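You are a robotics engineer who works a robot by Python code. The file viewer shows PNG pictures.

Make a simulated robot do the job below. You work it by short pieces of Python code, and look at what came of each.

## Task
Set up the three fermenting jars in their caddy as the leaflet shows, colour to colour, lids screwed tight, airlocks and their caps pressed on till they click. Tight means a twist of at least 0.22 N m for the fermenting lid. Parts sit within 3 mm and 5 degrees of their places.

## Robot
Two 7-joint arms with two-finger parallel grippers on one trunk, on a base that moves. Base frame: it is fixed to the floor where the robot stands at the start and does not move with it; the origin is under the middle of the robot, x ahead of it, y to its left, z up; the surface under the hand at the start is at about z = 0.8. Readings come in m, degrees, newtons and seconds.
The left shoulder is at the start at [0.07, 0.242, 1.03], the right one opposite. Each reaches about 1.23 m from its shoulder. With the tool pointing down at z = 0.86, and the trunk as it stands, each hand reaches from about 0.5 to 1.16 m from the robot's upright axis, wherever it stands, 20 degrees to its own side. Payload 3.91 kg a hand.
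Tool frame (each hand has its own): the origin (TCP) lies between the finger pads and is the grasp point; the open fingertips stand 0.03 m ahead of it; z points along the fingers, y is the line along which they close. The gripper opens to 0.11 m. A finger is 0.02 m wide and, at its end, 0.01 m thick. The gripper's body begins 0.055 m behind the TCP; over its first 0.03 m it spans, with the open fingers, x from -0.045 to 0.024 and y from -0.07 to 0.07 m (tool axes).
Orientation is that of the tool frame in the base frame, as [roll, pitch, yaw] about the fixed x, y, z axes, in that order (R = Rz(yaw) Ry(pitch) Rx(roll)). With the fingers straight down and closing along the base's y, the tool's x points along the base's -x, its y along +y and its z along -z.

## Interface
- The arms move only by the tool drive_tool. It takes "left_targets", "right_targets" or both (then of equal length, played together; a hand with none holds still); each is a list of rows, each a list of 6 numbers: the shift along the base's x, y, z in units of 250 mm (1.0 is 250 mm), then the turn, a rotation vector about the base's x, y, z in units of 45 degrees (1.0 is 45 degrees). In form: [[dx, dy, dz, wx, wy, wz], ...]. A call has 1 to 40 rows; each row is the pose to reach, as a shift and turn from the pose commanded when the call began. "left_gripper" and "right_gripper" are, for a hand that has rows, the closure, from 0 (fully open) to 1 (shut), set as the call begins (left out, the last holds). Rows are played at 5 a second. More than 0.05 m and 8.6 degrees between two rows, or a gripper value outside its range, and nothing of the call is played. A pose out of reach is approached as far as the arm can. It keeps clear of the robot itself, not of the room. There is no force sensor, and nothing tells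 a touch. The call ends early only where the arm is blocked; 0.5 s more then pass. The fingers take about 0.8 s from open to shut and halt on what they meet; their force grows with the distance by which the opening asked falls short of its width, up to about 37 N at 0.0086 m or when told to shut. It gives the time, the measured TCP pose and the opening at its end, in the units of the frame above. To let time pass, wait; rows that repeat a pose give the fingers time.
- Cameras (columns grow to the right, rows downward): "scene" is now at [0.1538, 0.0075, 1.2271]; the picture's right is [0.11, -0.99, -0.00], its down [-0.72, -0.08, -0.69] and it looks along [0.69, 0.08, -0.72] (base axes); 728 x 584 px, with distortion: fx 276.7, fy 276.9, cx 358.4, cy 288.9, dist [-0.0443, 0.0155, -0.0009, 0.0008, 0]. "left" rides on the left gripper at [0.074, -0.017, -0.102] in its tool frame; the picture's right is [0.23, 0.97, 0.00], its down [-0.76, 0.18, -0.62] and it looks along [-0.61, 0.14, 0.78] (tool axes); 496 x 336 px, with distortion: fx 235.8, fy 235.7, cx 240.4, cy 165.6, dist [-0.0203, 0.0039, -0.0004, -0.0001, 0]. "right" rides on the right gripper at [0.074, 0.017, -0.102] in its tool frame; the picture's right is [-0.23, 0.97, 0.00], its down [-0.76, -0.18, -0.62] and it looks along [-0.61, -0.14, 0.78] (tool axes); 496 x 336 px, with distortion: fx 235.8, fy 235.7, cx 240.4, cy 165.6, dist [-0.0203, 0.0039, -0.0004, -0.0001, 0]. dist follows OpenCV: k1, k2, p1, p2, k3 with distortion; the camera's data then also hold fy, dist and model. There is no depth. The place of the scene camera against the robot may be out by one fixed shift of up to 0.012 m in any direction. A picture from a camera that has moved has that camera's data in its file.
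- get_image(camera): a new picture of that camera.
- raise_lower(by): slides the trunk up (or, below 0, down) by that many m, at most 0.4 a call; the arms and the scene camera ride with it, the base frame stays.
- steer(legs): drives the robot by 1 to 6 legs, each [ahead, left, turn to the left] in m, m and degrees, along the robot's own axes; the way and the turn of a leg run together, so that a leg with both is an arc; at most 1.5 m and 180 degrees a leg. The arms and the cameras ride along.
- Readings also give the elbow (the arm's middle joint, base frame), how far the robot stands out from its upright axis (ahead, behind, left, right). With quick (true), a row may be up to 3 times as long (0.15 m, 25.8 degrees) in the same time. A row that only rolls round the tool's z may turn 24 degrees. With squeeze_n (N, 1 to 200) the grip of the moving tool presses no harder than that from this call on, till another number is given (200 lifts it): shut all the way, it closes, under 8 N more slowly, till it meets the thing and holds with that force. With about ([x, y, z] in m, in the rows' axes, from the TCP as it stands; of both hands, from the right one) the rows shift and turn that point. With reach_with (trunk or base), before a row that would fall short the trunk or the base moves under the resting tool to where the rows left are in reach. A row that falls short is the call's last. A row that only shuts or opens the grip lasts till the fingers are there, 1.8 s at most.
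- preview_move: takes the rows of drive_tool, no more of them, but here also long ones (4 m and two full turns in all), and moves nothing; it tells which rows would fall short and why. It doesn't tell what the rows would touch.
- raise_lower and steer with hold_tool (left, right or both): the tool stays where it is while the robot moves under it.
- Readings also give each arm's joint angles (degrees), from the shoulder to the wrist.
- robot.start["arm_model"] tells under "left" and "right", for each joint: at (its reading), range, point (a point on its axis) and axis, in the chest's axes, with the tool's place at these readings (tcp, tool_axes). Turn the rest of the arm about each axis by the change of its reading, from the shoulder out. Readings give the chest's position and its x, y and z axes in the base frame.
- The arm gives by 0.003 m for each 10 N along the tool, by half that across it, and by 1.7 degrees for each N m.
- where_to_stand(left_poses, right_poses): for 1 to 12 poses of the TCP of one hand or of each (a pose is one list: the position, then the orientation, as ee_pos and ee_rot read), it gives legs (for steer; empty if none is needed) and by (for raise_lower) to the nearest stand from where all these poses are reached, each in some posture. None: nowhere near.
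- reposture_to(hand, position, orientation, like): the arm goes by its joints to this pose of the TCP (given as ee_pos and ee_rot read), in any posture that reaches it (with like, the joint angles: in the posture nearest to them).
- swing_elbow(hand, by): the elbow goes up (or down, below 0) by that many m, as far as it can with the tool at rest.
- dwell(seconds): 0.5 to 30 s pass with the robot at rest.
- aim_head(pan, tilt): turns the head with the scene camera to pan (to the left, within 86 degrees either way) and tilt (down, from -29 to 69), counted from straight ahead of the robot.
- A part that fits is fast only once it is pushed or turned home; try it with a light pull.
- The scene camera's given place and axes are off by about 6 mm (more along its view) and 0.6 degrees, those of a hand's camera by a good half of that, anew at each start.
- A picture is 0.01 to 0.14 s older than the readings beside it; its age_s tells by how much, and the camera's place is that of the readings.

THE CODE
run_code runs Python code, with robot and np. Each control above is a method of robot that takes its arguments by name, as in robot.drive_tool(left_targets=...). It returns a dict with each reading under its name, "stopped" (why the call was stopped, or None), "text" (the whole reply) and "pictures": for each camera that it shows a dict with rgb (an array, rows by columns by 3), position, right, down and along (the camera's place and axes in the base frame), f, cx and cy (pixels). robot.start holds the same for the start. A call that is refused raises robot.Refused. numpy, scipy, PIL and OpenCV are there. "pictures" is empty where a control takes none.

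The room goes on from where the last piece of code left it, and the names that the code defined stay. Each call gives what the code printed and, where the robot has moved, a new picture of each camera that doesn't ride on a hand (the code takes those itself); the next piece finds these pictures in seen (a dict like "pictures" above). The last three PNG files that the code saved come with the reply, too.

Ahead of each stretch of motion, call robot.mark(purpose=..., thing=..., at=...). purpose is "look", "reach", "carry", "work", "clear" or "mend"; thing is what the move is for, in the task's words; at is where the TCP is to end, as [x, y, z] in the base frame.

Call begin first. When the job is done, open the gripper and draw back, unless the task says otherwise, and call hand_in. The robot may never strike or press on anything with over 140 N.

Request:
begin()

```text
The code runs in /workdir/runs/start0.
t: 0.0
left_ee_pos: [0.6379, 0.0615, 1.1544]
left_ee_rot: [179.9, 0.0, 180.0]
left_finger_gap: 0.1097
left_joint angles: [99.7, 32.3, -64.8, 108.9, -71.3, 115.2, -97.4]
left_elbow: [0.5348, 0.5037, 1.1264]
right_ee_pos: [0.6859, -0.4665, 1.1057]
right_ee_rot: [-180.0, -0.1, 180.0]
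right_finger_gap: 0.11
right_joint angles: [99.1, 66.8, -70.7, 104.1, -79.3, 115.4, -139.7]
right_elbow: [0.3113, -0.7271, 1.0832]
trunk travel left (down, up): [-0.475, 0.465]
robot x, y, heading: [-0.0005, -0.0011, 0.3]
stands out: [0.753, 0.27, 0.591, 0.818]
chest position: [0.0086, -0.0028, 1.0296]
chest axes: [[1.0, 0.0, -0.009], [0.0, 1.0, 0.0025], [0.009, -0.0025, 1.0]]
head pan, tilt: [6.5, 45.7]
at 0 s; pictures: scene
```

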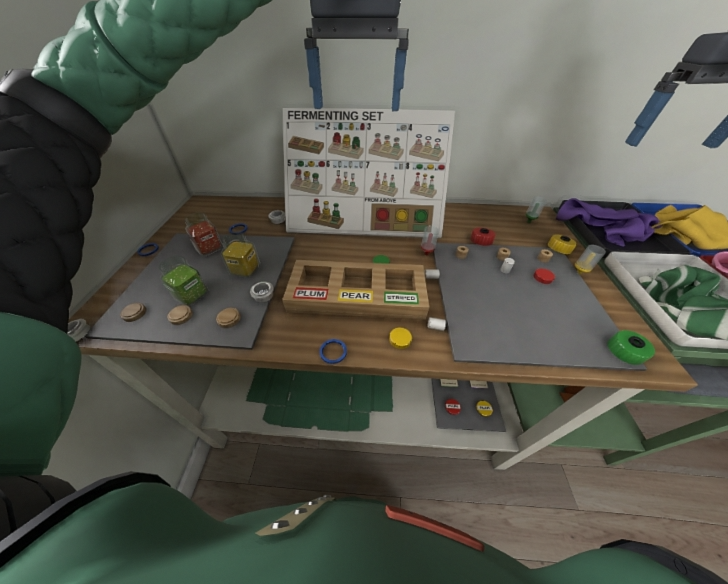

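```python
import numpy as np, cv2, json
from PIL import Image
print(robot.start.keys())
for k,v in robot.start.items():
    if k not in('pictures','text'): print(k, v)
P0={}
for c in ['scene','left','right']:
    r=robot.get_image(camera=c)
    p=r['pictures'][c]; P0[c]=p
    print(c,{k:v for k,v in p.items() if k!='rgb'})
def save(name,img,crop=None,s=1):
    if crop is not None:
        x0,y0,x1,y1=crop; img=img[y0:y1,x0:x1]
    if s!=1: img=cv2.resize(img,None,fx=s,fy=s,interpolation=cv2.INTER_CUBIC)
    Image.fromarray(img).save(name)
save('a.png',P0['scene']['rgb'],(270,95,470,245),6)
save('b.png',P0['left']['rgb'],None,2)
save('c.png',P0['right']['rgb'],None,2)
```

```text
dict_keys(['stopped', 'text', 't', 'left_ee_pos', 'left_ee_rot', 'left_finger_gap', 'left_joint angles', 'left_elbow', 'right_ee_pos', 'right_ee_rot', 'right_finger_gap', 'right_joint angles', 'right_elbow', 'trunk travel left (down, up)', 'robot x, y, heading', 'stands out', 'chest position', 'chest axes', 'head pan, tilt', 'pictures', 'arm_model'])
stopped None
t 0.0
left_ee_pos [0.6379, 0.0615, 1.1544]
left_ee_rot [179.9, 0.0, 180.0]
left_finger_gap 0.1097
left_joint angles [99.7, 32.3, -64.8, 108.9, -71.3, 115.2, -97.4]
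left_elbow [0.5348, 0.5037, 1.1264]
right_ee_pos [0.6859, -0.4665, 1.1057]
right_ee_rot [-180.0, -0.1, 180.0]
right_finger_gap 0.11
right_joint angles [99.1, 66.8, -70.7, 104.1, -79.3, 115.4, -139.7]
right_elbow [0.3113, -0.7271, 1.0832]
trunk travel left (down, up) [-0.475, 0.465]
robot x, y, heading [-0.0005, -0.0011, 0.3]
stands out [0.753, 0.27, 0.591, 0.818]
chest position [0.0086, -0.0028, 1.0296]
chest axes [[1.0, 0.0, -0.009], [0.0, 1.0, 0.0025], [0.009, -0.0025, 1.0]]
head pan, tilt [6.5, 45.7]
arm_model {'left': {'at': [99.75, 32.33, -64.83, 108.91, -71.3, 115.18, -97.43], 'range': [[-66.0, 170.0], [-23.0, 147.0], [-147.0, 147.0], [2.0, 144.0], [-164.0, 164.0], [-115.0, 115.0], [-172.0, 172.0]], 'point': [[0.0607, 0.1584, 0.0009], [0.0607, 0.245, 0.0007], [0.1956, 0.3319, 0.0249], [0.5252, 0.5061, 0.1002], [0.5767, 0.3727, 0.1804], [0.6139, 0.0686, 0.3267], [0.6149, 0.0684, 0.2717]], 'axis': [[0.0, -1.0, 0.0025], [-0.1782, 0.0024, 0.984], [-0.8314, -0.5352, -0.1493], [0.3851, -0.3614, -0.8492], [-0.1095, 0.8957, -0.4309], [0.9915, 0.1294, 0.0169], [-0.0176, 0.0039, 0.9998]], 'slides': [False, False, False, False, False, False, False], 'tcp': [0.6172, 0.0678, 0.1367], 'tool_axes': [[-0.9998, -0.0001, -0.0176], [-0.0001, 1.0, -0.0039], [0.0176, -0.0039, -0.9998]]}, 'right': {'at': [99.08, 66.82, -70.75, 104.15, -79.34, 115.4, -139.71], 'range': [[-66.0, 170.0], [-23.0, 147.0], [-147.0, 147.0], [2.0, 144.0], [-164.0, 164.0], [-115.0, 115.0], [-172.0, 172.0]], 'point': [[0.0607, -0.1533, 0.0017], [0.0607, -0.24, 0.0019], [0.1237, -0.3891, 0.0129], [0.3003, -0.7232, 0.056], [0.4304, -0.6593, 0.1327], [0.6618, -0.4603, 0.2814], [0.6627, -0.4605, 0.2264]], 'axis': [[0.0, -1.0, 0.0025], [0.1668, -0.0024, -0.986], [0.3881, -0.9191, 0.0679], [-0.4563, -0.1276, 0.8806], [0.6816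, 0.5861, 0.4381], [-0.6466, 0.7627, -0.0145], [0.0172, -0.0044, -0.9998]], 'slides': [False, False, False, False, False, False, False], 'tcp': [0.665, -0.4611, 0.0915], 'tool_axes': [[-0.9999, 0.0, -0.0172], [0.0, 1.0, -0.0044], [0.0172, -0.0044, -0.9998]]}}
scene {'position': array([0.1538, 0.0075, 1.2271]), 'right': array([ 0.1133, -0.9935, -0.0035]), 'down': array([-0.7168, -0.0794, -0.6928]), 'along': array([ 0.688 ,  0.081 , -0.7212]), 'f': 276.7, 'cx': 358.4, 'cy': 288.9, 'fy': 276.9, 'dist': array([-0.0443,  0.0155, -0.0009,  0.0008,  0.    ]), 'model': 'radial', 'age_s': 0.029}
left {'position': array([0.5636, 0.0451, 1.2573]), 'right': array([-0.2267,  0.9739,  0.0017]), 'down': array([0.761 , 0.1761, 0.6244]), 'along': array([ 0.6079,  0.1429, -0.7811]), 'f': 235.8, 'cx': 240.4, 'cy': 165.6, 'fy': 235.7, 'dist': array([-0.0203,  0.0039, -0.0004, -0.0001,  0.    ]), 'model': 'radial', 'age_s': 0.023}
right {'position': array([ 0.6106, -0.4504,  1.2079]), 'right': array([0.2273, 0.9739, 0.0012]), 'down': array([ 0.7616, -0.1786,  0.623 ]), 'along': array([ 0.6069, -0.1406, -0.7823]), 'f': 235.8, 'cx': 240.4, 'cy': 165.6, 'fy': 235.7, 'dist': array([-0.0203,  0.0039, -0.0004, -0.0001,  0.    ]), 'model': 'radial', 'age_s': 0.036}
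at 0 s; pictures: a.png, b.png, c.png
```

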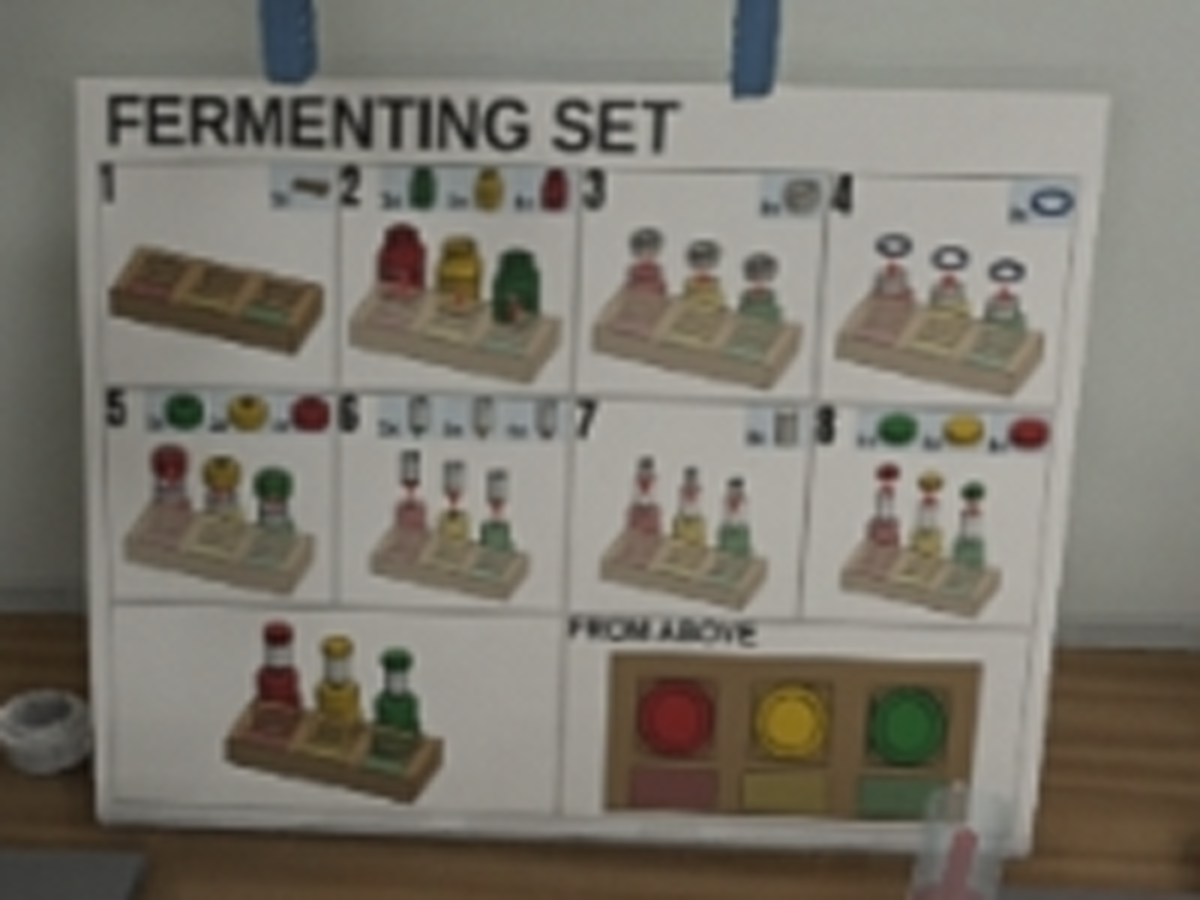

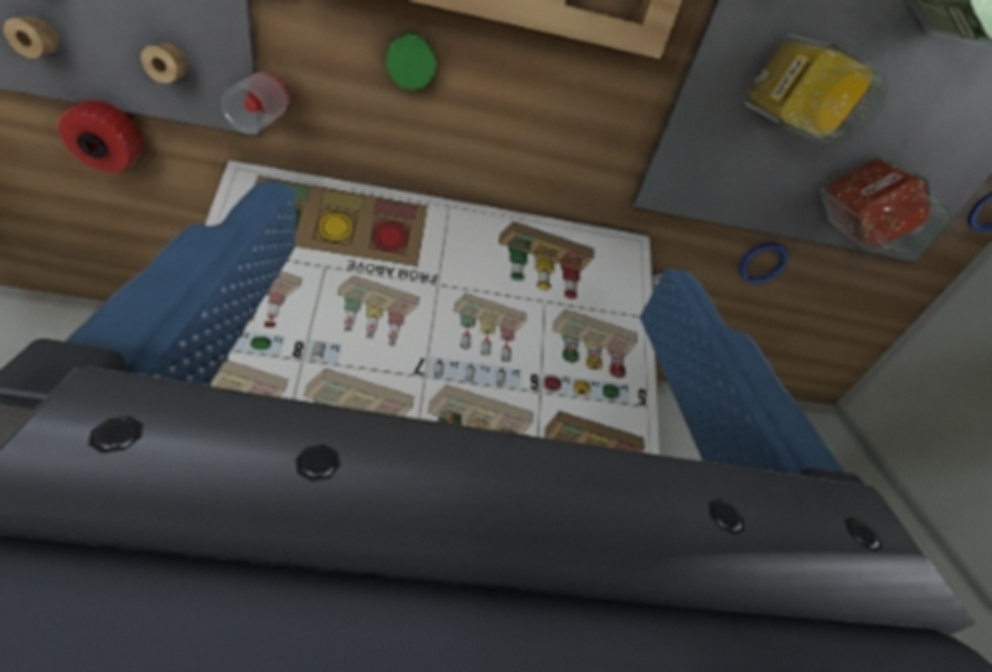

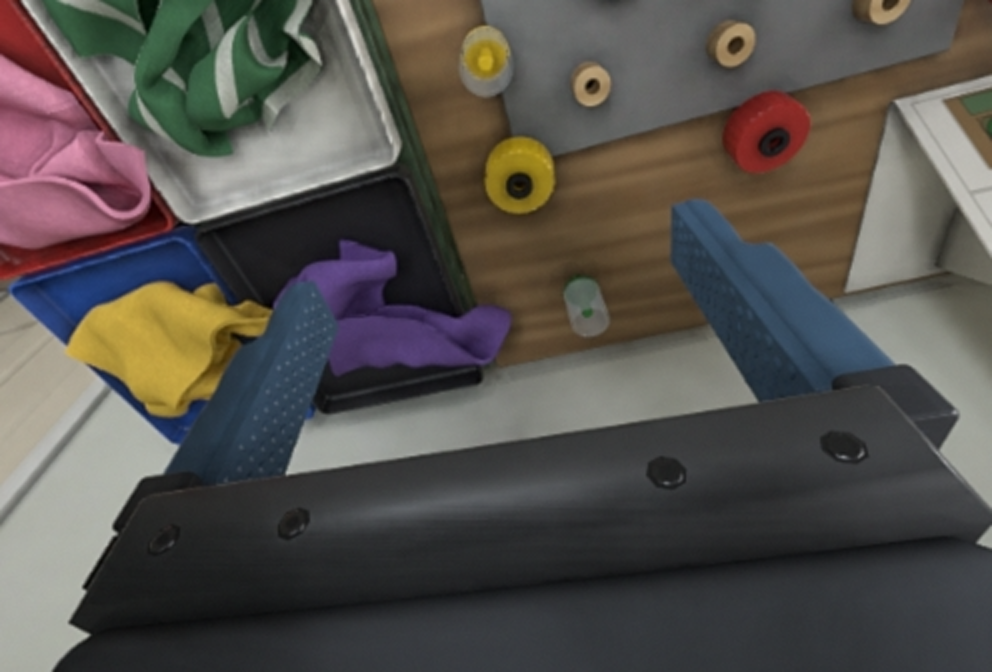

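```python
save('a.png',P0['scene']['rgb'],(60,190,310,370),5)
save('b.png',P0['scene']['rgb'],(270,220,470,380),6)
save('c.png',P0['scene']['rgb'],(410,185,680,385),5)
```

```text
at 0 s; pictures: a.png, b.png, c.png
```

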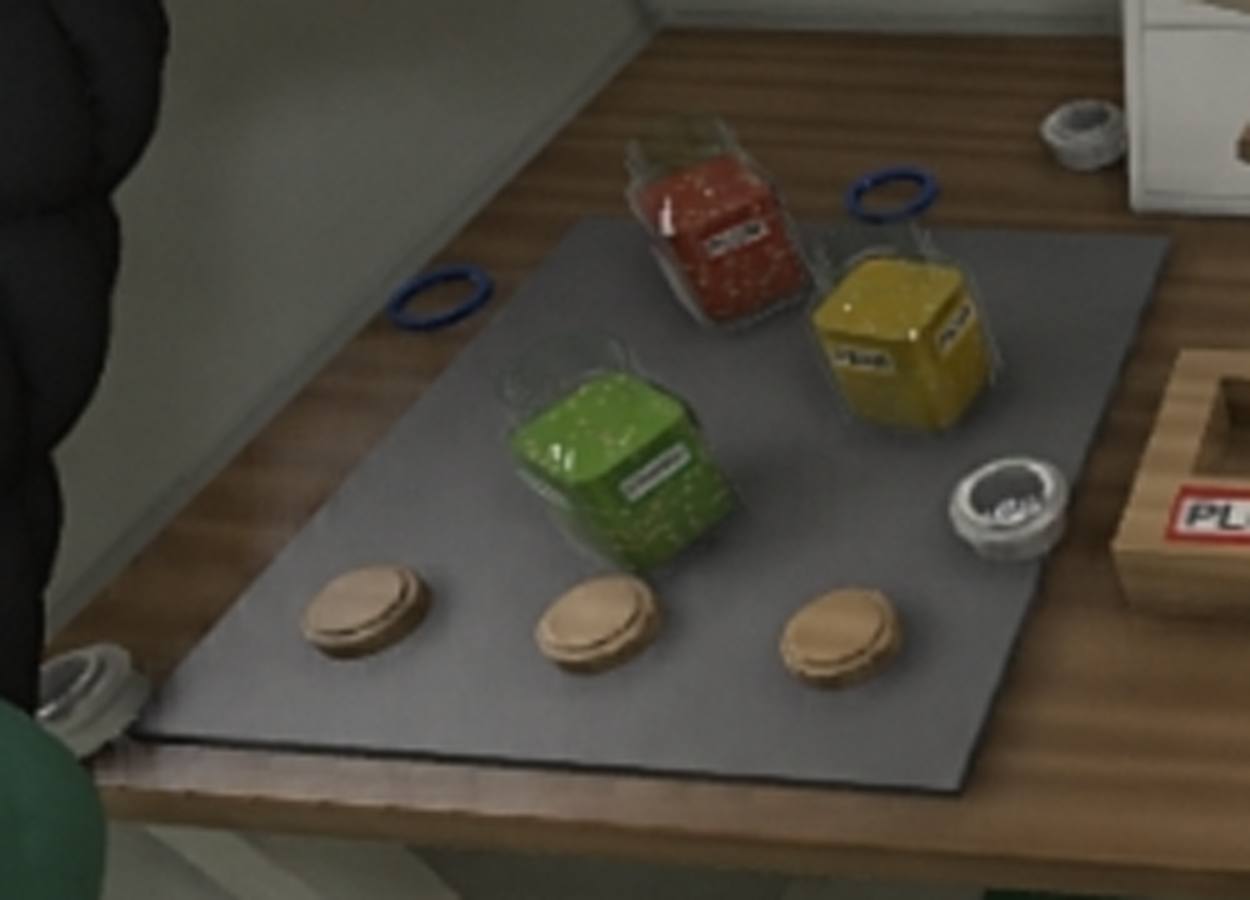

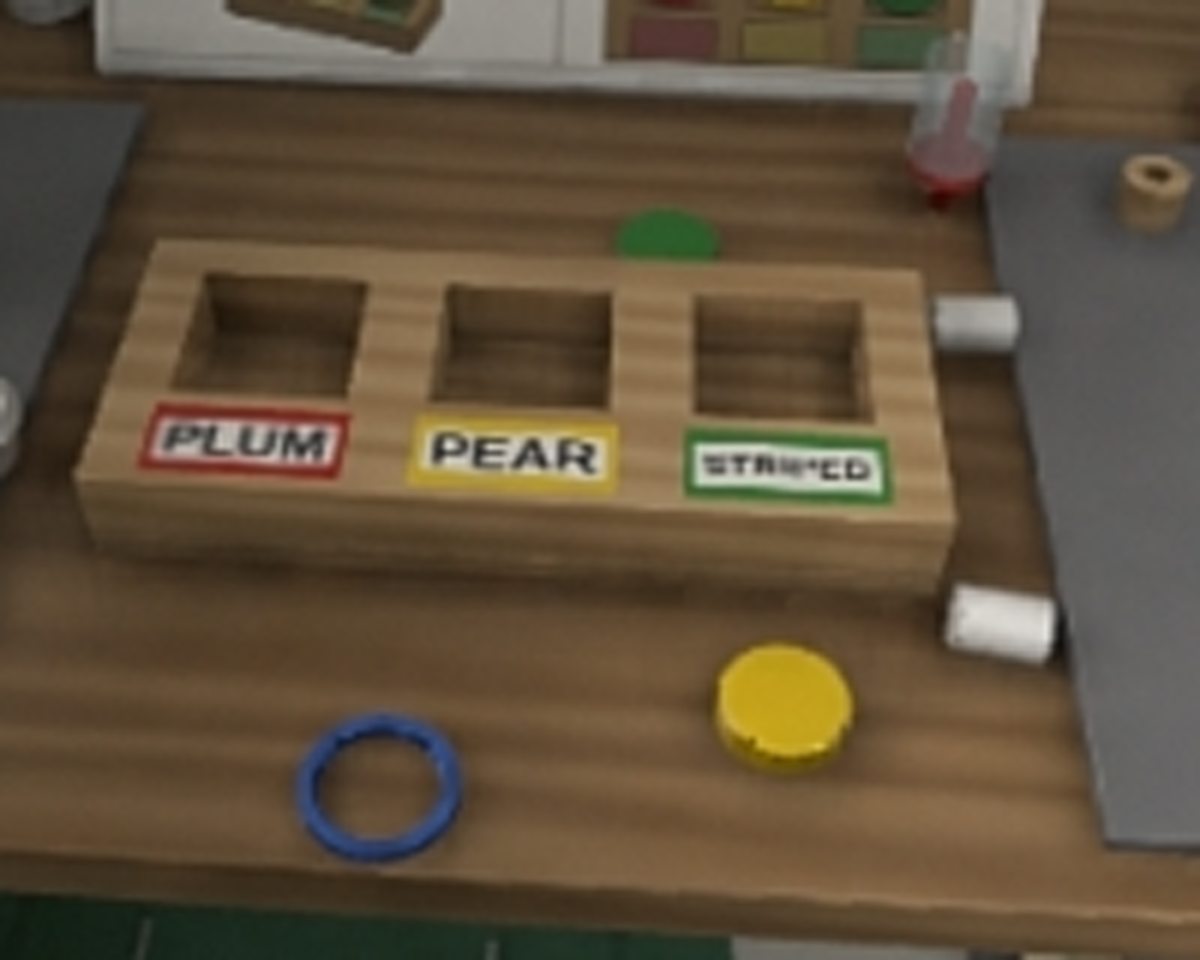

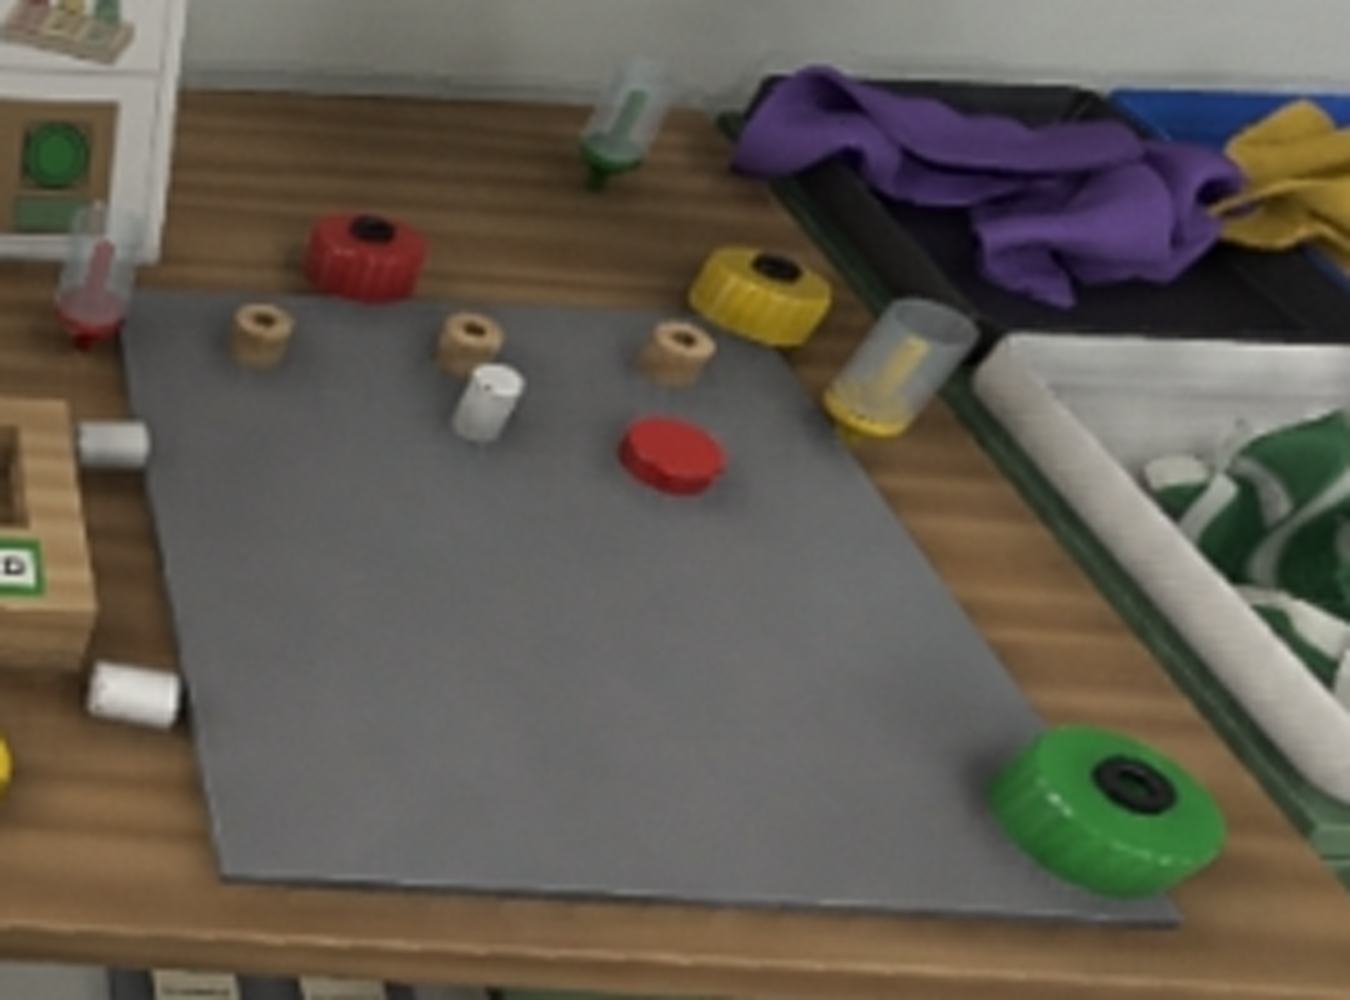

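```python
from scipy.spatial.transform import Rotation as Rot
from scipy.optimize import least_squares
np.set_printoptions(precision=4,suppress=True,linewidth=160)
def Kd(p):
    return np.array([[p['f'],0,p['cx']],[0,p.get('fy',p['f']),p['cy']],[0,0,1.]]),np.array(p['dist'],float)
def Rc(p):
    R=np.stack([p['right'],p['down'],p['along']],1); u,s,vt=np.linalg.svd(R); return u@vt
def ray(p,uv):
    K,d=Kd(p); uv=np.array(uv,float).reshape(-1,1,2)
    n=cv2.undistortPointsIter(uv,K,d,None,None,(3,50,1e-9)).reshape(-1,2)
    v=np.c_[n,np.ones(len(n))]@Rc(p).T
    return v/np.linalg.norm(v,axis=1,keepdims=True)
def onz(p,uv,z):
    v=ray(p,uv); o=np.array(p['position']); t=(z-o[2])/v[:,2]
    return np.squeeze(o+v*t[:,None])
def proj(p,X):
    X=np.array(X,float).reshape(-1,3); c=(X-np.array(p['position']))@Rc(p)
    x=c[:,0]/c[:,2]; y=c[:,1]/c[:,2]; k1,k2,p1,p2,k3=p['dist']; r2=x*x+y*y
    f=1+k1*r2+k2*r2*r2+k3*r2**3
    xd=x*f+2*p1*x*y+p2*(r2+2*x*x); yd=y*f+p1*(r2+2*y*y)+2*p2*x*y
    return np.squeeze(np.c_[p['f']*xd+p['cx'],p.get('fy',p['f'])*yd+p['cy']])
def tri(obs):
    A=np.zeros((3,3));b=np.zeros(3)
    for p,uv in obs:
        v=ray(p,uv)[0];M=np.eye(3)-np.outer(v,v);A+=M;b+=M@np.array(p['position'])
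    X=np.linalg.solve(A,b)
    return X,[np.round(proj(p,X)-np.array(uv),1) for p,uv in obs]
def cz(x,y,x0,y0,s): return ((x+.5)/s-.5+x0,(y+.5)/s-.5+y0)
S=P0['scene'];L=P0['left'];Rr=P0['right']
A=lambda x,y:cz(x,y,60,190,5);B=lambda x,y:cz(x,y,270,220,6);C=lambda x,y:cz(x,y,410,185,5);H=lambda x,y:cz(x,y,0,0,2)
print('mat L far right corner',tri([(S,A(1172,236)),(L,H(636,206))]))
print('mat L far left corner',tri([(S,A(578,220)),(L,H(918,260))]))
print('ring',tri([(S,A(892,194)),(L,H(764,263))]))
print('caddy far left top',tri([(S,B(157,240)),(L,H(660,57))]))
print('green cap',tri([(S,B(668,240)),(L,H(411,63))]))
print('red lid hole',tri([(S,C(372,229)),(L,H(92,145)),(Rr,H(774,142))]))
print('red lid hole LR',tri([(L,H(92,145)),(Rr,H(774,142))]))
print('stand1',tri([(S,C(264,319)),(L,H(160,64)),(Rr,H(886,3))]))
print('stand2',tri([(S,C(475,329)),(L,H(24,37)),(Rr,H(735,45))]))
print('stand3',tri([(S,C(685,339)),(Rr,H(592,87))]))
print('yellow lid hole',tri([(S,C(777,266)),(Rr,H(519,185))]))
```

```text
mat L far right corner (array([0.7197, 0.2414, 0.8087]), [array([-0.3, -0.1]), array([-0.4, -0.1])])
mat L far left corner (array([0.7055, 0.5696, 0.8079]), [array([-1.2, -0.7]), array([-1.7, -0.6])])
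ring (array([0.7506, 0.4103, 0.8031]), [array([-0.6, -0.3]), array([-0.8, -0.3])])
caddy far left top (array([0.5902, 0.1935, 0.8447]), [array([0.1, 0. ]), array([0.2, 0. ])])
green cap (array([0.6423, 0.009 , 0.8184]), [array([ 1.7, -0.1]), array([2.4, 0.3])])
red lid hole (array([ 0.7688, -0.2502,  0.8322]), [array([ 4.9, -0.1]), array([6.7, 2.8]), array([ 2.3, -1.5])])
red lid hole LR (array([ 0.7656, -0.257 ,  0.8381]), [array([0. , 1.2]), array([-0.1, -1.4])])
stand1 (array([ 0.6913, -0.185 ,  0.8267]), [array([4.5, 0.8]), array([5.6, 4.1]), array([ 3.8, -2.4])])
stand2 (array([ 0.6941, -0.2837,  0.8289]), [array([5.4, 0.4]), array([7.7, 4.8]), array([ 3.3, -2.2])])
stand3 (array([ 0.7077, -0.3817,  0.8172]), [array([2. , 1.7]), array([3.1, 2.4])])
yellow lid hole (array([ 0.7701, -0.4484,  0.8196]), [array([2.3, 1.8]), array([3.3, 2.4])])
at 0 s; pictures: none, as the robot has not moved
```

```python
zt=0.805
items={'jarR':(A(735,280),0.02),'jarY':(A(920,385),0.02),'jarG':(A(650,515),0.02),
'w1':(A(1085,135),.012),'w2':(A(1010,508),.012),'w3':(A(90,700),.012),
'ring1':(A(892,194),.003),'ring2':(A(440,297),.003),'ring3':(B(380,786),.003),
'disc1':(A(362,602),.012),'disc2':(A(595,615),.012),'disc3':(A(838,628),.012),
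'cadFL':(B(157,240),.04),'cadFR':(B(920,272),.04),'cadNL':(B(77,475),.04),'cadNR':(B(957,520),.04),
'p1FL':(B(205,273),.04),'p1FR':(B(368,281),.04),'p1NL':(B(168,390),.04),'p1NR':(B(348,398),.04),
'p2FL':(B(446,284),.04),'p2FR':(B(612,291),.04),'p2NL':(B(430,400),.04),'p2NR':(B(610,409),.04),
'p3FL':(B(694,295),.04),'p3FR':(B(862,301),.04),'p3NL':(B(696,414),.04),'p3NR':(B(876,422),.04),
'capG':(B(668,240),.01),'capY':(B(784,700),.01),'capR':(C(673,447),.012),
'fl1':(B(976,323),.01),'fl2':(B(1000,624),.01),'fl3':(C(478,428),0.002),
'lidR':(C(372,229),.025),'lidY':(C(777,266),.025),'lidG':(C(1135,783),.025),
'airR':(C(84,345),0),'airG':(C(596,186),0),'airY':(C(845,440),0),
'tabFL':(A(660,28),0),'tabFR':(C(715,113),0),'leafL':(B(100,72),0),'leafR':(B(1028,104),0),'tabN1':(B(0,855),0),'tabN2':(B(1200,918),0)}
for k,(uv,h) in items.items(): print(k,onz(S,uv,zt+h))
save('a.png',P0['scene']['rgb'],(280,118,370,200),12)
save('b.png',P0['scene']['rgb'],(360,118,455,200),12)
save('c.png',P0['left']['rgb'][::-1,::-1],(150,90,410,270),5)
```

```text
jarR [0.6408 0.4339 0.825 ]
jarY [0.5772 0.3124 0.825 ]
jarG [0.4892 0.3916 0.825 ]
w1 [0.7959 0.3105 0.817 ]
w2 [0.5166 0.2505 0.817 ]
w3 [0.3826 0.5611 0.817 ]
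ring1 [0.7424 0.4033 0.808 ]
ring2 [0.6328 0.5972 0.808 ]
ring3 [0.4014 0.0817 0.808 ]
disc1 [0.4384 0.49   0.817 ]
disc2 [0.4433 0.3925 0.817 ]
disc3 [0.4484 0.2943 0.817 ]
cadFL [0.5899 0.1936 0.845 ]
cadFR [ 0.6022 -0.0758  0.845 ]
cadNL [0.4775 0.1881 0.845 ]
cadNR [ 0.4892 -0.0815  0.845 ]
p1FL [0.5744 0.172  0.845 ]
p1FR [0.5764 0.1146 0.845 ]
p1NL [0.5168 0.1697 0.845 ]
p1NR [0.5197 0.1107 0.845 ]
p2FL [0.5778 0.0874 0.845 ]
p2FR [0.5805 0.0301 0.845 ]
p2NL [0.5217 0.0842 0.845 ]
p2NR [0.5241 0.0262 0.845 ]
p3FL [0.5815 0.002  0.845 ]
p3FR [ 0.5848 -0.0553  0.845 ]
p3NL [ 0.5249 -0.0013  0.845 ]
p3NR [ 0.5276 -0.0584  0.845 ]
capG [0.6454 0.0129 0.815 ]
capY [ 0.4393 -0.0333  0.815 ]
capR [ 0.6346 -0.3467  0.817 ]
fl1 [ 0.6112 -0.1013  0.815 ]
fl2 [ 0.4745 -0.0992  0.815 ]
fl3 [ 0.6495 -0.2698  0.807 ]
lidR [ 0.77  -0.239  0.83 ]
lidY [ 0.7616 -0.4342  0.83  ]
lidG [ 0.4608 -0.4367  0.83  ]
airR [ 0.6918 -0.0949  0.805 ]
airG [ 0.8673 -0.3897  0.805 ]
airY [ 0.6625 -0.4386  0.805 ]
tabFL [0.9138 0.6391 0.805 ]
tabFR [ 0.9596 -0.4884  0.805 ]
leafL [0.7452 0.2697 0.805 ]
leafR [ 0.7652 -0.1363  0.805 ]
tabN1 [0.3685 0.1855 0.805 ]
tabN2 [ 0.3865 -0.149   0.805 ]
at 0 s; pictures: a.png, b.png, c.png
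```

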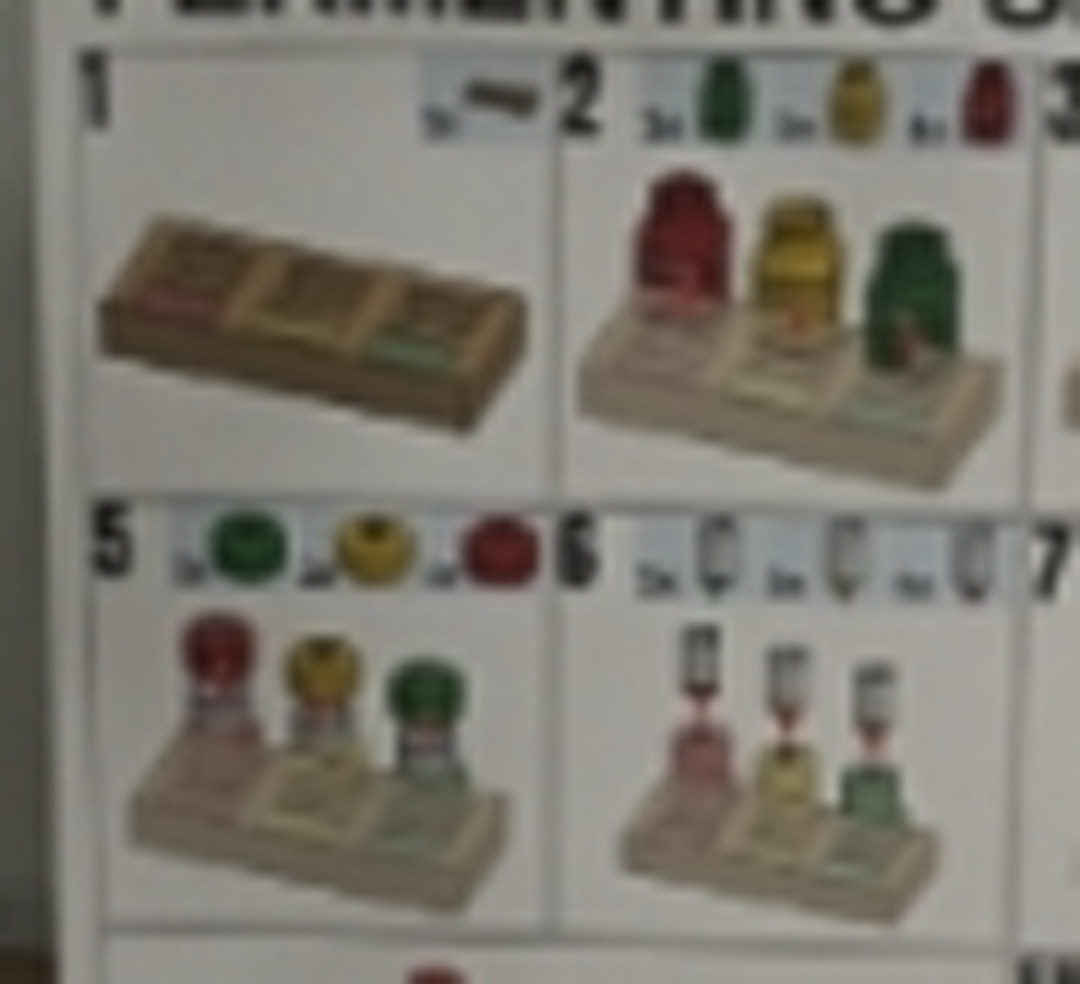

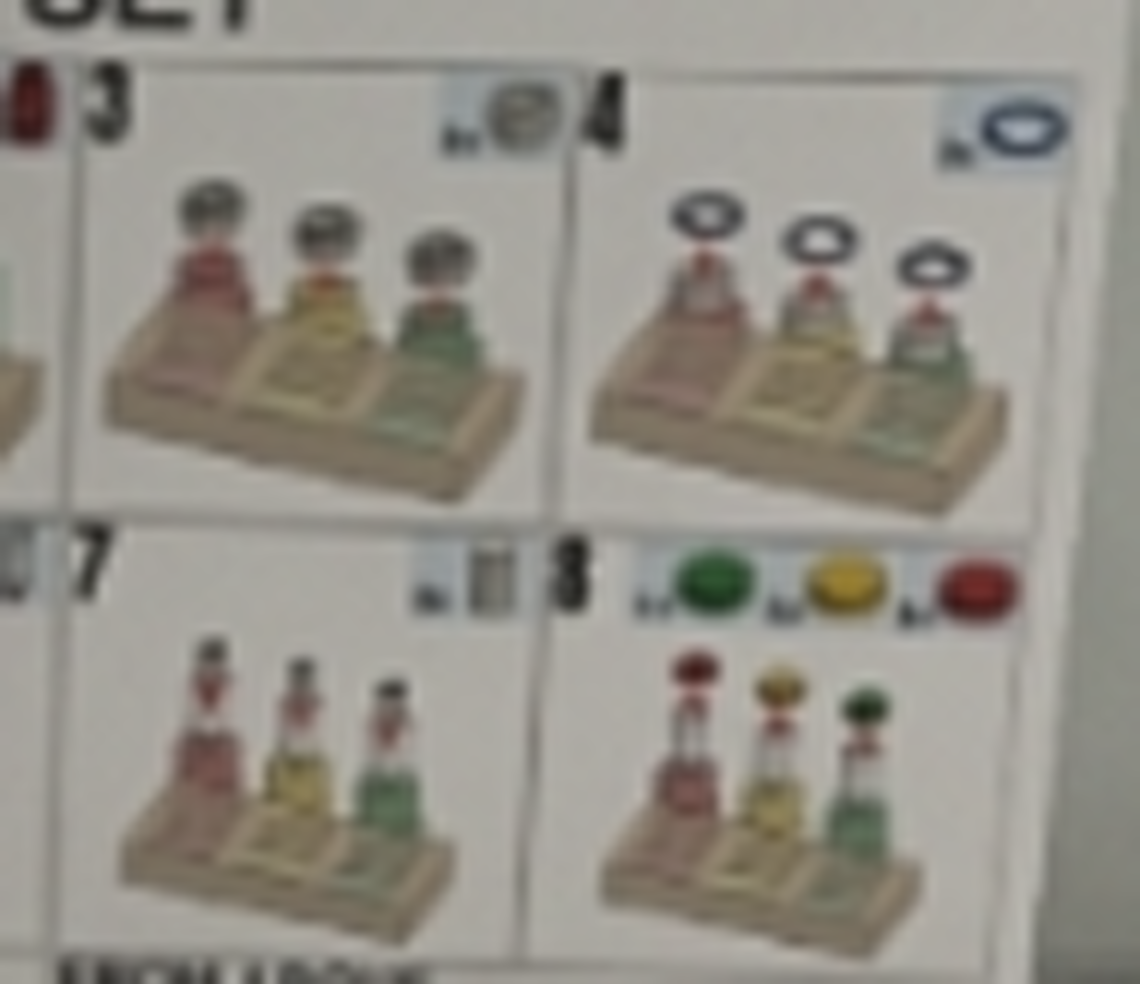

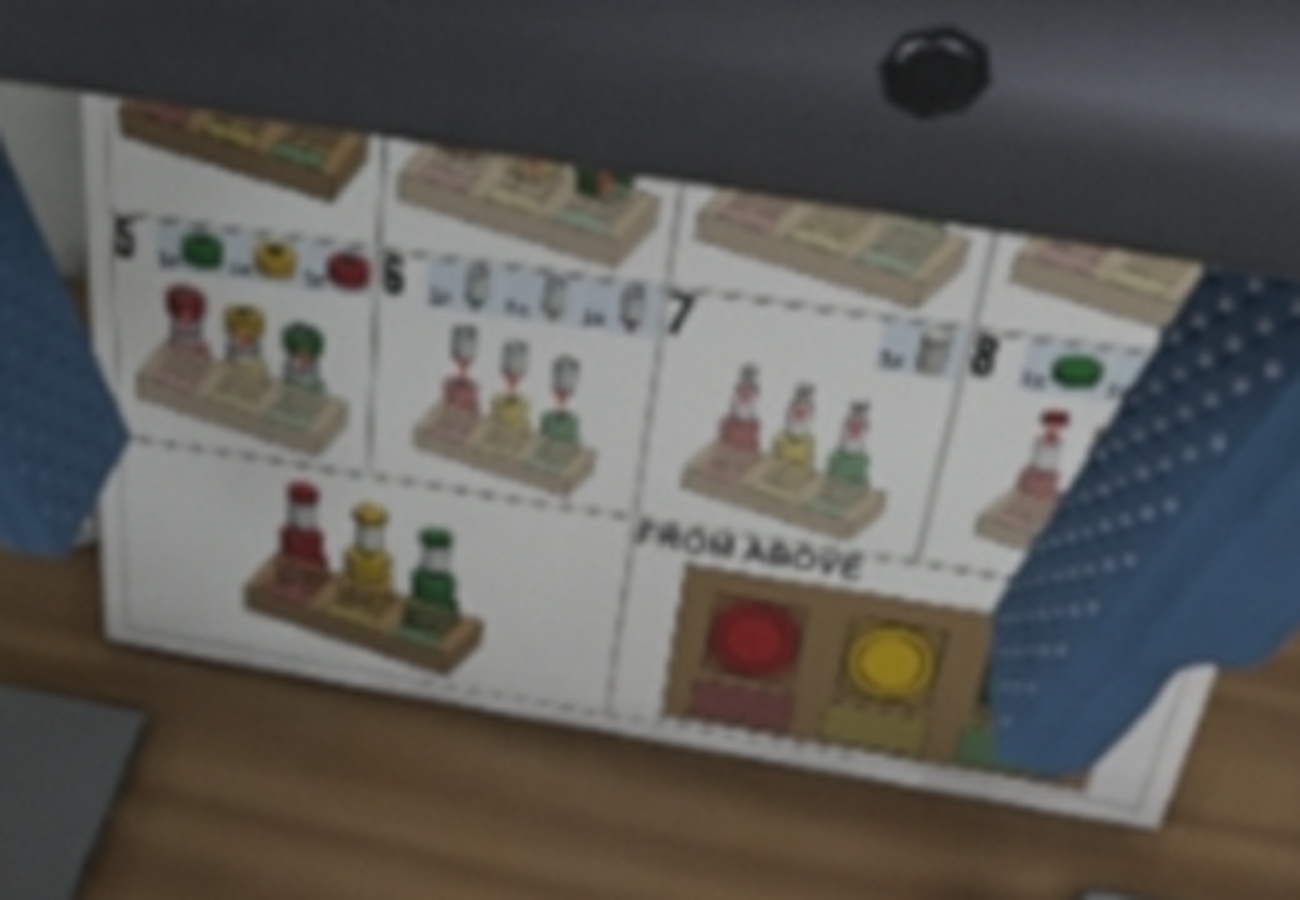

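```python
img=S['rgb'].astype(float); img=np.clip(255*(img/255)**0.6,0,255).astype(np.uint8)
save('a.png',img,(0,60,300,520),2.5)
for uv in [(178,480),(200,440),(215,405),(190,455)]: print(uv,onz(S,uv,0.0))
print(robot.preview_move(left_targets=[[(0.49-0.6379)*4,(0.39-0.0615)*4,(0.87-1.1544)*4,0,0,0]]))
print(robot.preview_move(left_targets=[[(0.3826-0.6379)*4,(0.561-0.0615)*4,(0.84-1.1544)*4,0,0,0]]))
print(robot.preview_move(left_targets=[[(0.40-0.6379)*4,(0.08-0.0615)*4,(0.84-1.1544)*4,0,0,0]]))
print([m for m in dir(robot) if not m.startswith('_')])
```

```text
(178, 480) [0.2557 0.7092 0.    ]
(200, 440) [0.3978 0.6949 0.    ]
(215, 405) [0.5422 0.6988 0.    ]
(190, 455) [0.3406 0.7076 0.    ]
{'stopped': None, 'text': 'every row is in reach', 'every row is in reach': '', 'pictures': {}}
{'stopped': None, 'text': 'every row is in reach', 'every row is in reach': '', 'pictures': {}}
{'stopped': None, 'text': 'left hand would fall short: row 1 (row 1: joint 4 at its end (1 is at the shoulder); short by 0.047 m and 0.0 degrees; the last pose is in reach with the trunk moved by -0.15 m; with reach_with the robot looks for a place from which the rows are in reach)', 'left hand would fall short': 'row 1 (row 1: joint 4 at its end (1 is at the shoulder); short by 0.047 m and 0.0 degrees; the last pose is in reach with the trunk moved by -0.15 m; with reach_with the robot looks for a place from which the rows are in reach)', 'pictures': {}}
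['Refused', 'start']
at 0 s; pictures: scene, a.png
```

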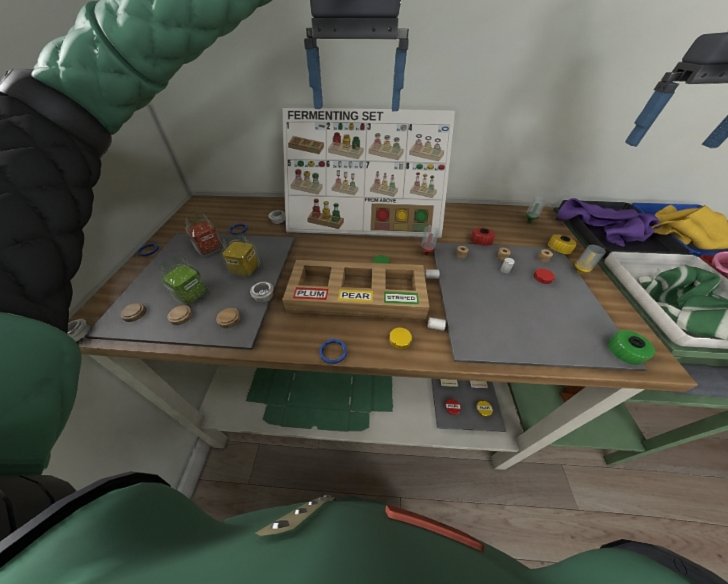

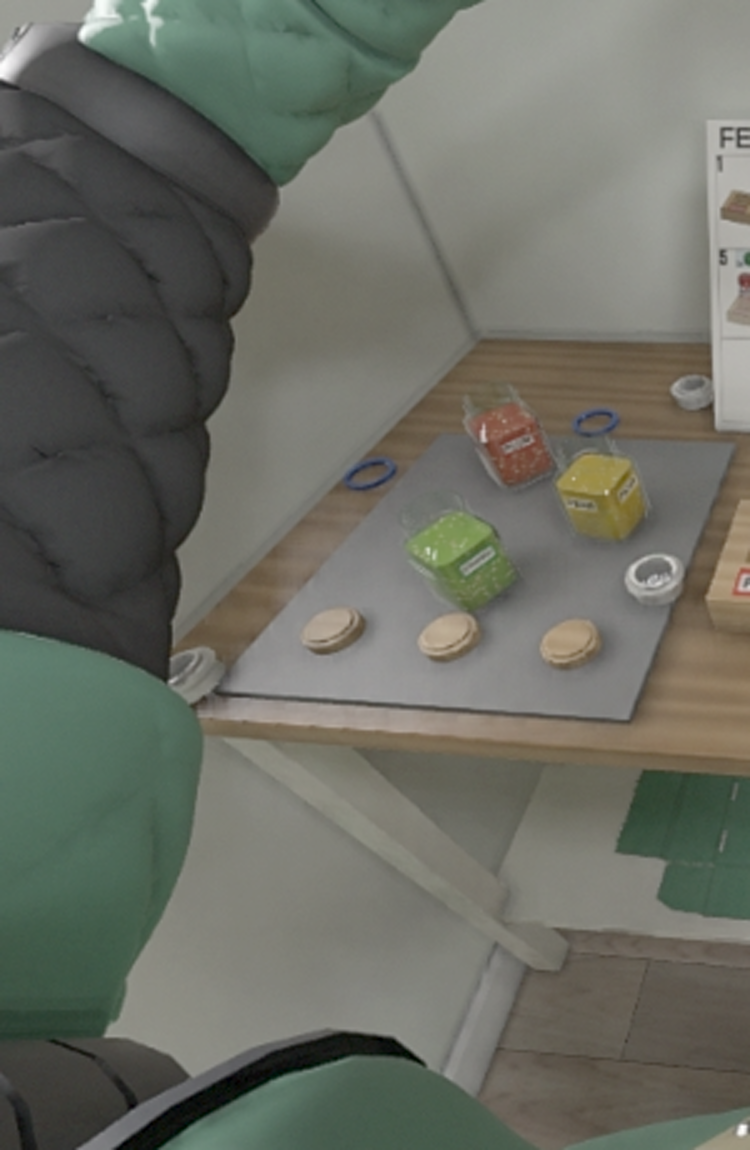

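```python
AM=robot.start['arm_model']
def fk(hand,q,chest_p,chest_R):
    m=AM[hand]; R=np.eye(3); t=np.zeros(3); pts=[]; axs=[]
    for i in range(7):
        a=np.array(m['axis'][i]); a/=np.linalg.norm(a); p=np.array(m['point'][i])
        pts.append(R@p+t); axs.append(R@a)
        Ri=Rot.from_rotvec(a*np.radians(q[i]-m['at'][i])).as_matrix()
        t=R@(p-Ri@p)+t; R=R@Ri
    tcp=R@np.array(m['tcp'])+t; Rt=R@np.array(m['tool_axes']).T
    return chest_R@tcp+chest_p, chest_R@Rt, np.array(pts)@chest_R.T+chest_p, np.array(axs)@chest_R.T
cp=np.array(robot.start['chest position']); cR=np.array(robot.start['chest axes']).T
for h in ['left','right']:
    p,R,pts,_=fk(h,robot.start[h+'_joint angles'],cp,cR); print(p,Rot.from_matrix(R).as_euler('xyz',degrees=True),pts[3])
def Rdown(yaw): return Rot.from_euler('xyz',[180,0,yaw],degrees=True).as_matrix()
def ik_track(hand,q,poses,cp,cR):
    q=np.array(q,float); rng=np.array(AM[hand]['range']); out=[]
    for (pt,Rt) in poses:
        for it in range(30):
            p,R,pts,ax=fk(hand,q,cp,cR)
            e=np.r_[pt-p,Rot.from_matrix(Rt@R.T).as_rotvec()*0.3]
            if np.linalg.norm(e)<2e-4: break
            J=np.vstack([np.cross(ax,p-pts).T,ax.T*0.3]); W=np.ones(7)
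            for k in range(3):
                Jw=J*W; dq=W*(Jw.T@np.linalg.solve(Jw@Jw.T+1e-5*np.eye(6),e))
                bad=((q<=rng[:,0]+.01)&(dq<0))|((q>=rng[:,1]-.01)&(dq>0))
                if not bad.any(): break
                W[bad]=0
            q=np.clip(q+np.clip(np.degrees(dq),-10,10),rng[:,0],rng[:,1])
        out.append((q.copy(),pts[3].copy(),np.linalg.norm(e)))
    return out
def line(p0,y0,p1,y1,n=12): return [(np.array(p0)+(np.array(p1)-np.array(p0))*k/n,Rdown(y0+(y1-y0)*k/n)) for k in range(1,n+1)]
for (bx,by,bh,dz) in [(0,0,0,0),(-.12,-.15,0,.12),(-.15,-.25,0,.12),(-.1,-.2,20,.12),(-.2,-.15,0,.12)]:
    Rb=Rot.from_euler('z',bh,degrees=True).as_matrix(); c=Rb@cp+[bx,by,dz]; cr=Rb@cR
    p0=Rb@np.array(robot.start['left_ee_pos'])+[bx,by,dz]
    print('stand',bx,by,bh,dz)
    for nm,p1,yw in [('jarR',(.64,.43,.87),180),('jarG',(.49,.39,.87),180),('w1',(.8,.31,.84),180),('w3',(.38,.56,.84),240),('ring2',(.63,.6,.84),270),('ring3',(.4,.08,.84),180),('cad',(.55,-.03,.9),180)]:
        o=ik_track('left',robot.start['left_joint angles'],line(p0,180+bh,p1,yw),c,cr)
        print('  ',nm,np.round(o[-1][0]),o[-1][1],round(o[-1][2],4))
```

```text
[0.6271 0.0645 1.1607] [-179.9157    0.4527 -179.9893] [0.5349 0.5028 1.126 ]
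[ 0.6745 -0.4641  1.1147] [-179.9574    0.506   179.9858] [ 0.3095 -0.7261  1.0812]
stand 0 0 0 0
   jarR [  75.   73.  -69.  118.  -91.   98. -136.] [0.2597 0.7483 0.9917] 0.0
   jarG [  73.   83.  -67.  138.  -88.   95. -125.] [0.1724 0.7741 1.013 ] 0.0
   w1 [  78.   51.  -73.   99.  -96.   98. -134.] [0.4304 0.6409 0.9634] 0.0
   w3 [ 74. 110. -77. 138. -88.  84. -92.] [-0.0751  0.7622  1.081 ] 0.0
   ring2 [ 76.  84. -75. 109. -91.  92. -65.] [0.1615 0.7762 1.0171] 0.0
   ring3 [ 80.  39. -80. 144. -90.  99. -76.] [0.5044 0.5576 0.9591] 0.0217
   cad [ 84.  28. -77. 124. -88. 101. -84.] [0.5639 0.4605 0.9905] 0.0
stand -0.12 -0.15 0 0.12
   jarR [  69.   69.  -72.   92.  -97.   88. -158.] [0.1644 0.5848 1.0803] 0.0
   jarG [  65.   82.  -73.  115.  -96.   84. -148.] [0.0507 0.6235 1.1152] 0.0
   w1 [  73.   48.  -75.   72. -101.   89. -157.] [0.3257 0.4688 1.0484] 0.0
   w3 [  65.   99.  -82.  112.  -93.   73. -107.] [-0.0933  0.632   1.1764] 0.0
   ring2 [ 69.  73. -76.  78. -95.  83. -86.] [0.1331 0.5987 1.0911] 0.0
   ring3 [  66.   61.  -80.  135. -106.   90. -107.] [0.2209 0.5474 1.0369] 0.0
   cad [  75.   43.  -79.  116. -100.   96. -108.] [0.3596 0.431  1.0467] 0.0
stand -0.15 -0.25 0 0.12
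   jarR [  70.   68.  -72.   79.  -97.   88. -170.] [0.1426 0.4813 1.0811] 0.0
   jarG [  65.   83.  -73.  104.  -94.   83. -160.] [0.0119 0.5254 1.1199] 0.0
   w1 [  75.   47.  -74.   58. -101.   88. -170.] [0.3029 0.3631 1.0545] 0.0
   w3 [  65.   97.  -81.   98.  -89.   74. -119.] [-0.101   0.5337  1.1662] 0.0
   ring2 [  71.   68.  -75.   59.  -95.   84. -100.] [0.1469 0.4794 1.0822] 0.0
   ring3 [  65.   71.  -77.  131. -104.   87. -121.] [0.1156 0.4904 1.0662] 0.0
   cad [  74.   51.  -76.  113.  -99.   95. -119.] [0.2769 0.388  1.0542] 0.0
stand -0.1 -0.2 20 0.12
   jarR [  75.   43.  -76.   79. -101.   92. -166.] [0.1467 0.5143 1.0527] 0.0
   jarG [  71.   57.  -75.  104. -100.   92. -155.] [0.0215 0.5661 1.0534] 0.0
   w1 [  78.   21.  -79.   54. -103.   89. -168.] [0.3043 0.3766 1.0508] 0.0
   w3 [  67.   73.  -75.  101.  -98.   84. -112.] [-0.1169  0.5893  1.0838] 0.0
   ring2 [  75.   45.  -76.   61. -101.   88.  -95.] [0.1363 0.5207 1.0554] 0.0
   ring3 [  70.   43.  -83.  127. -106.   94. -117.] [0.1394 0.5069 1.0084] 0.0
   cad [  77.   24.  -82.  108. -100.   96. -117.] [0.2884 0.3943 1.0439] 0.0
stand -0.2 -0.15 0 0.12
   jarR [  72.   61.  -73.   80.  -99.   90. -162.] [0.1533 0.5467 1.0689] 0.0
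   jarG [  67.   74.  -73.  105.  -97.   87. -150.] [0.0385 0.6038 1.0914] 0.0
   w1 [  76.   38.  -76.   53. -102.   88. -166.] [0.3075 0.3964 1.054 ] 0.0001
   w3 [  65.   91.  -79.  104.  -93.   77. -107.] [-0.1017  0.6335  1.145 ] 0.0
   ring2 [ 72.  63. -75.  64. -97.  85. -90.] [0.1329 0.5597 1.0742] 0.0001
   ring3 [  68.   57.  -79.  125. -104.   91. -113.] [0.1729 0.5261 1.0345] 0.0
   cad [  76.   39.  -79.  105. -100.   95. -116.] [0.302  0.4031 1.0505] 0.0
at 0 s; pictures: none, as the robot has not moved
```

```python
def shot(c,n=1):
    ps=[robot.get_image(camera=c)['pictures'][c] for _ in range(n)]
    p=dict(ps[-1]); 
    if n>1: p['rgb']=np.clip(np.round(np.mean([q['rgb'].astype(float) for q in ps],0)),0,255).astype(np.uint8)
    p['cam']=c
    if n>1: p['sd']=float(np.std(ps[0]['rgb'].astype(float)-ps[1]['rgb']))
    return p
S=shot('scene',8); print(S['sd'],S['position'])
L=shot('left',4); Rr=shot('right',4); print(L['sd'],Rr['sd'],L['position'])
def gam(img,g=0.7): return np.clip(255*(img/255.)**g,0,255).astype(np.uint8)
save('a.png',gam(S['rgb']),(150,200,290,315),9)
save('b.png',gam(S['rgb']),(410,190,620,340),6)
save('c.png',gam(L['rgb'][::-1,::-1]),(0,180,150,336),7)
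```

```text
1.0894357821291045 [0.1538 0.0075 1.2271]
1.4379656961980962 3.0016772705110415 [0.5636 0.0451 1.2573]
at 0 s; pictures: a.png, b.png, c.png
```

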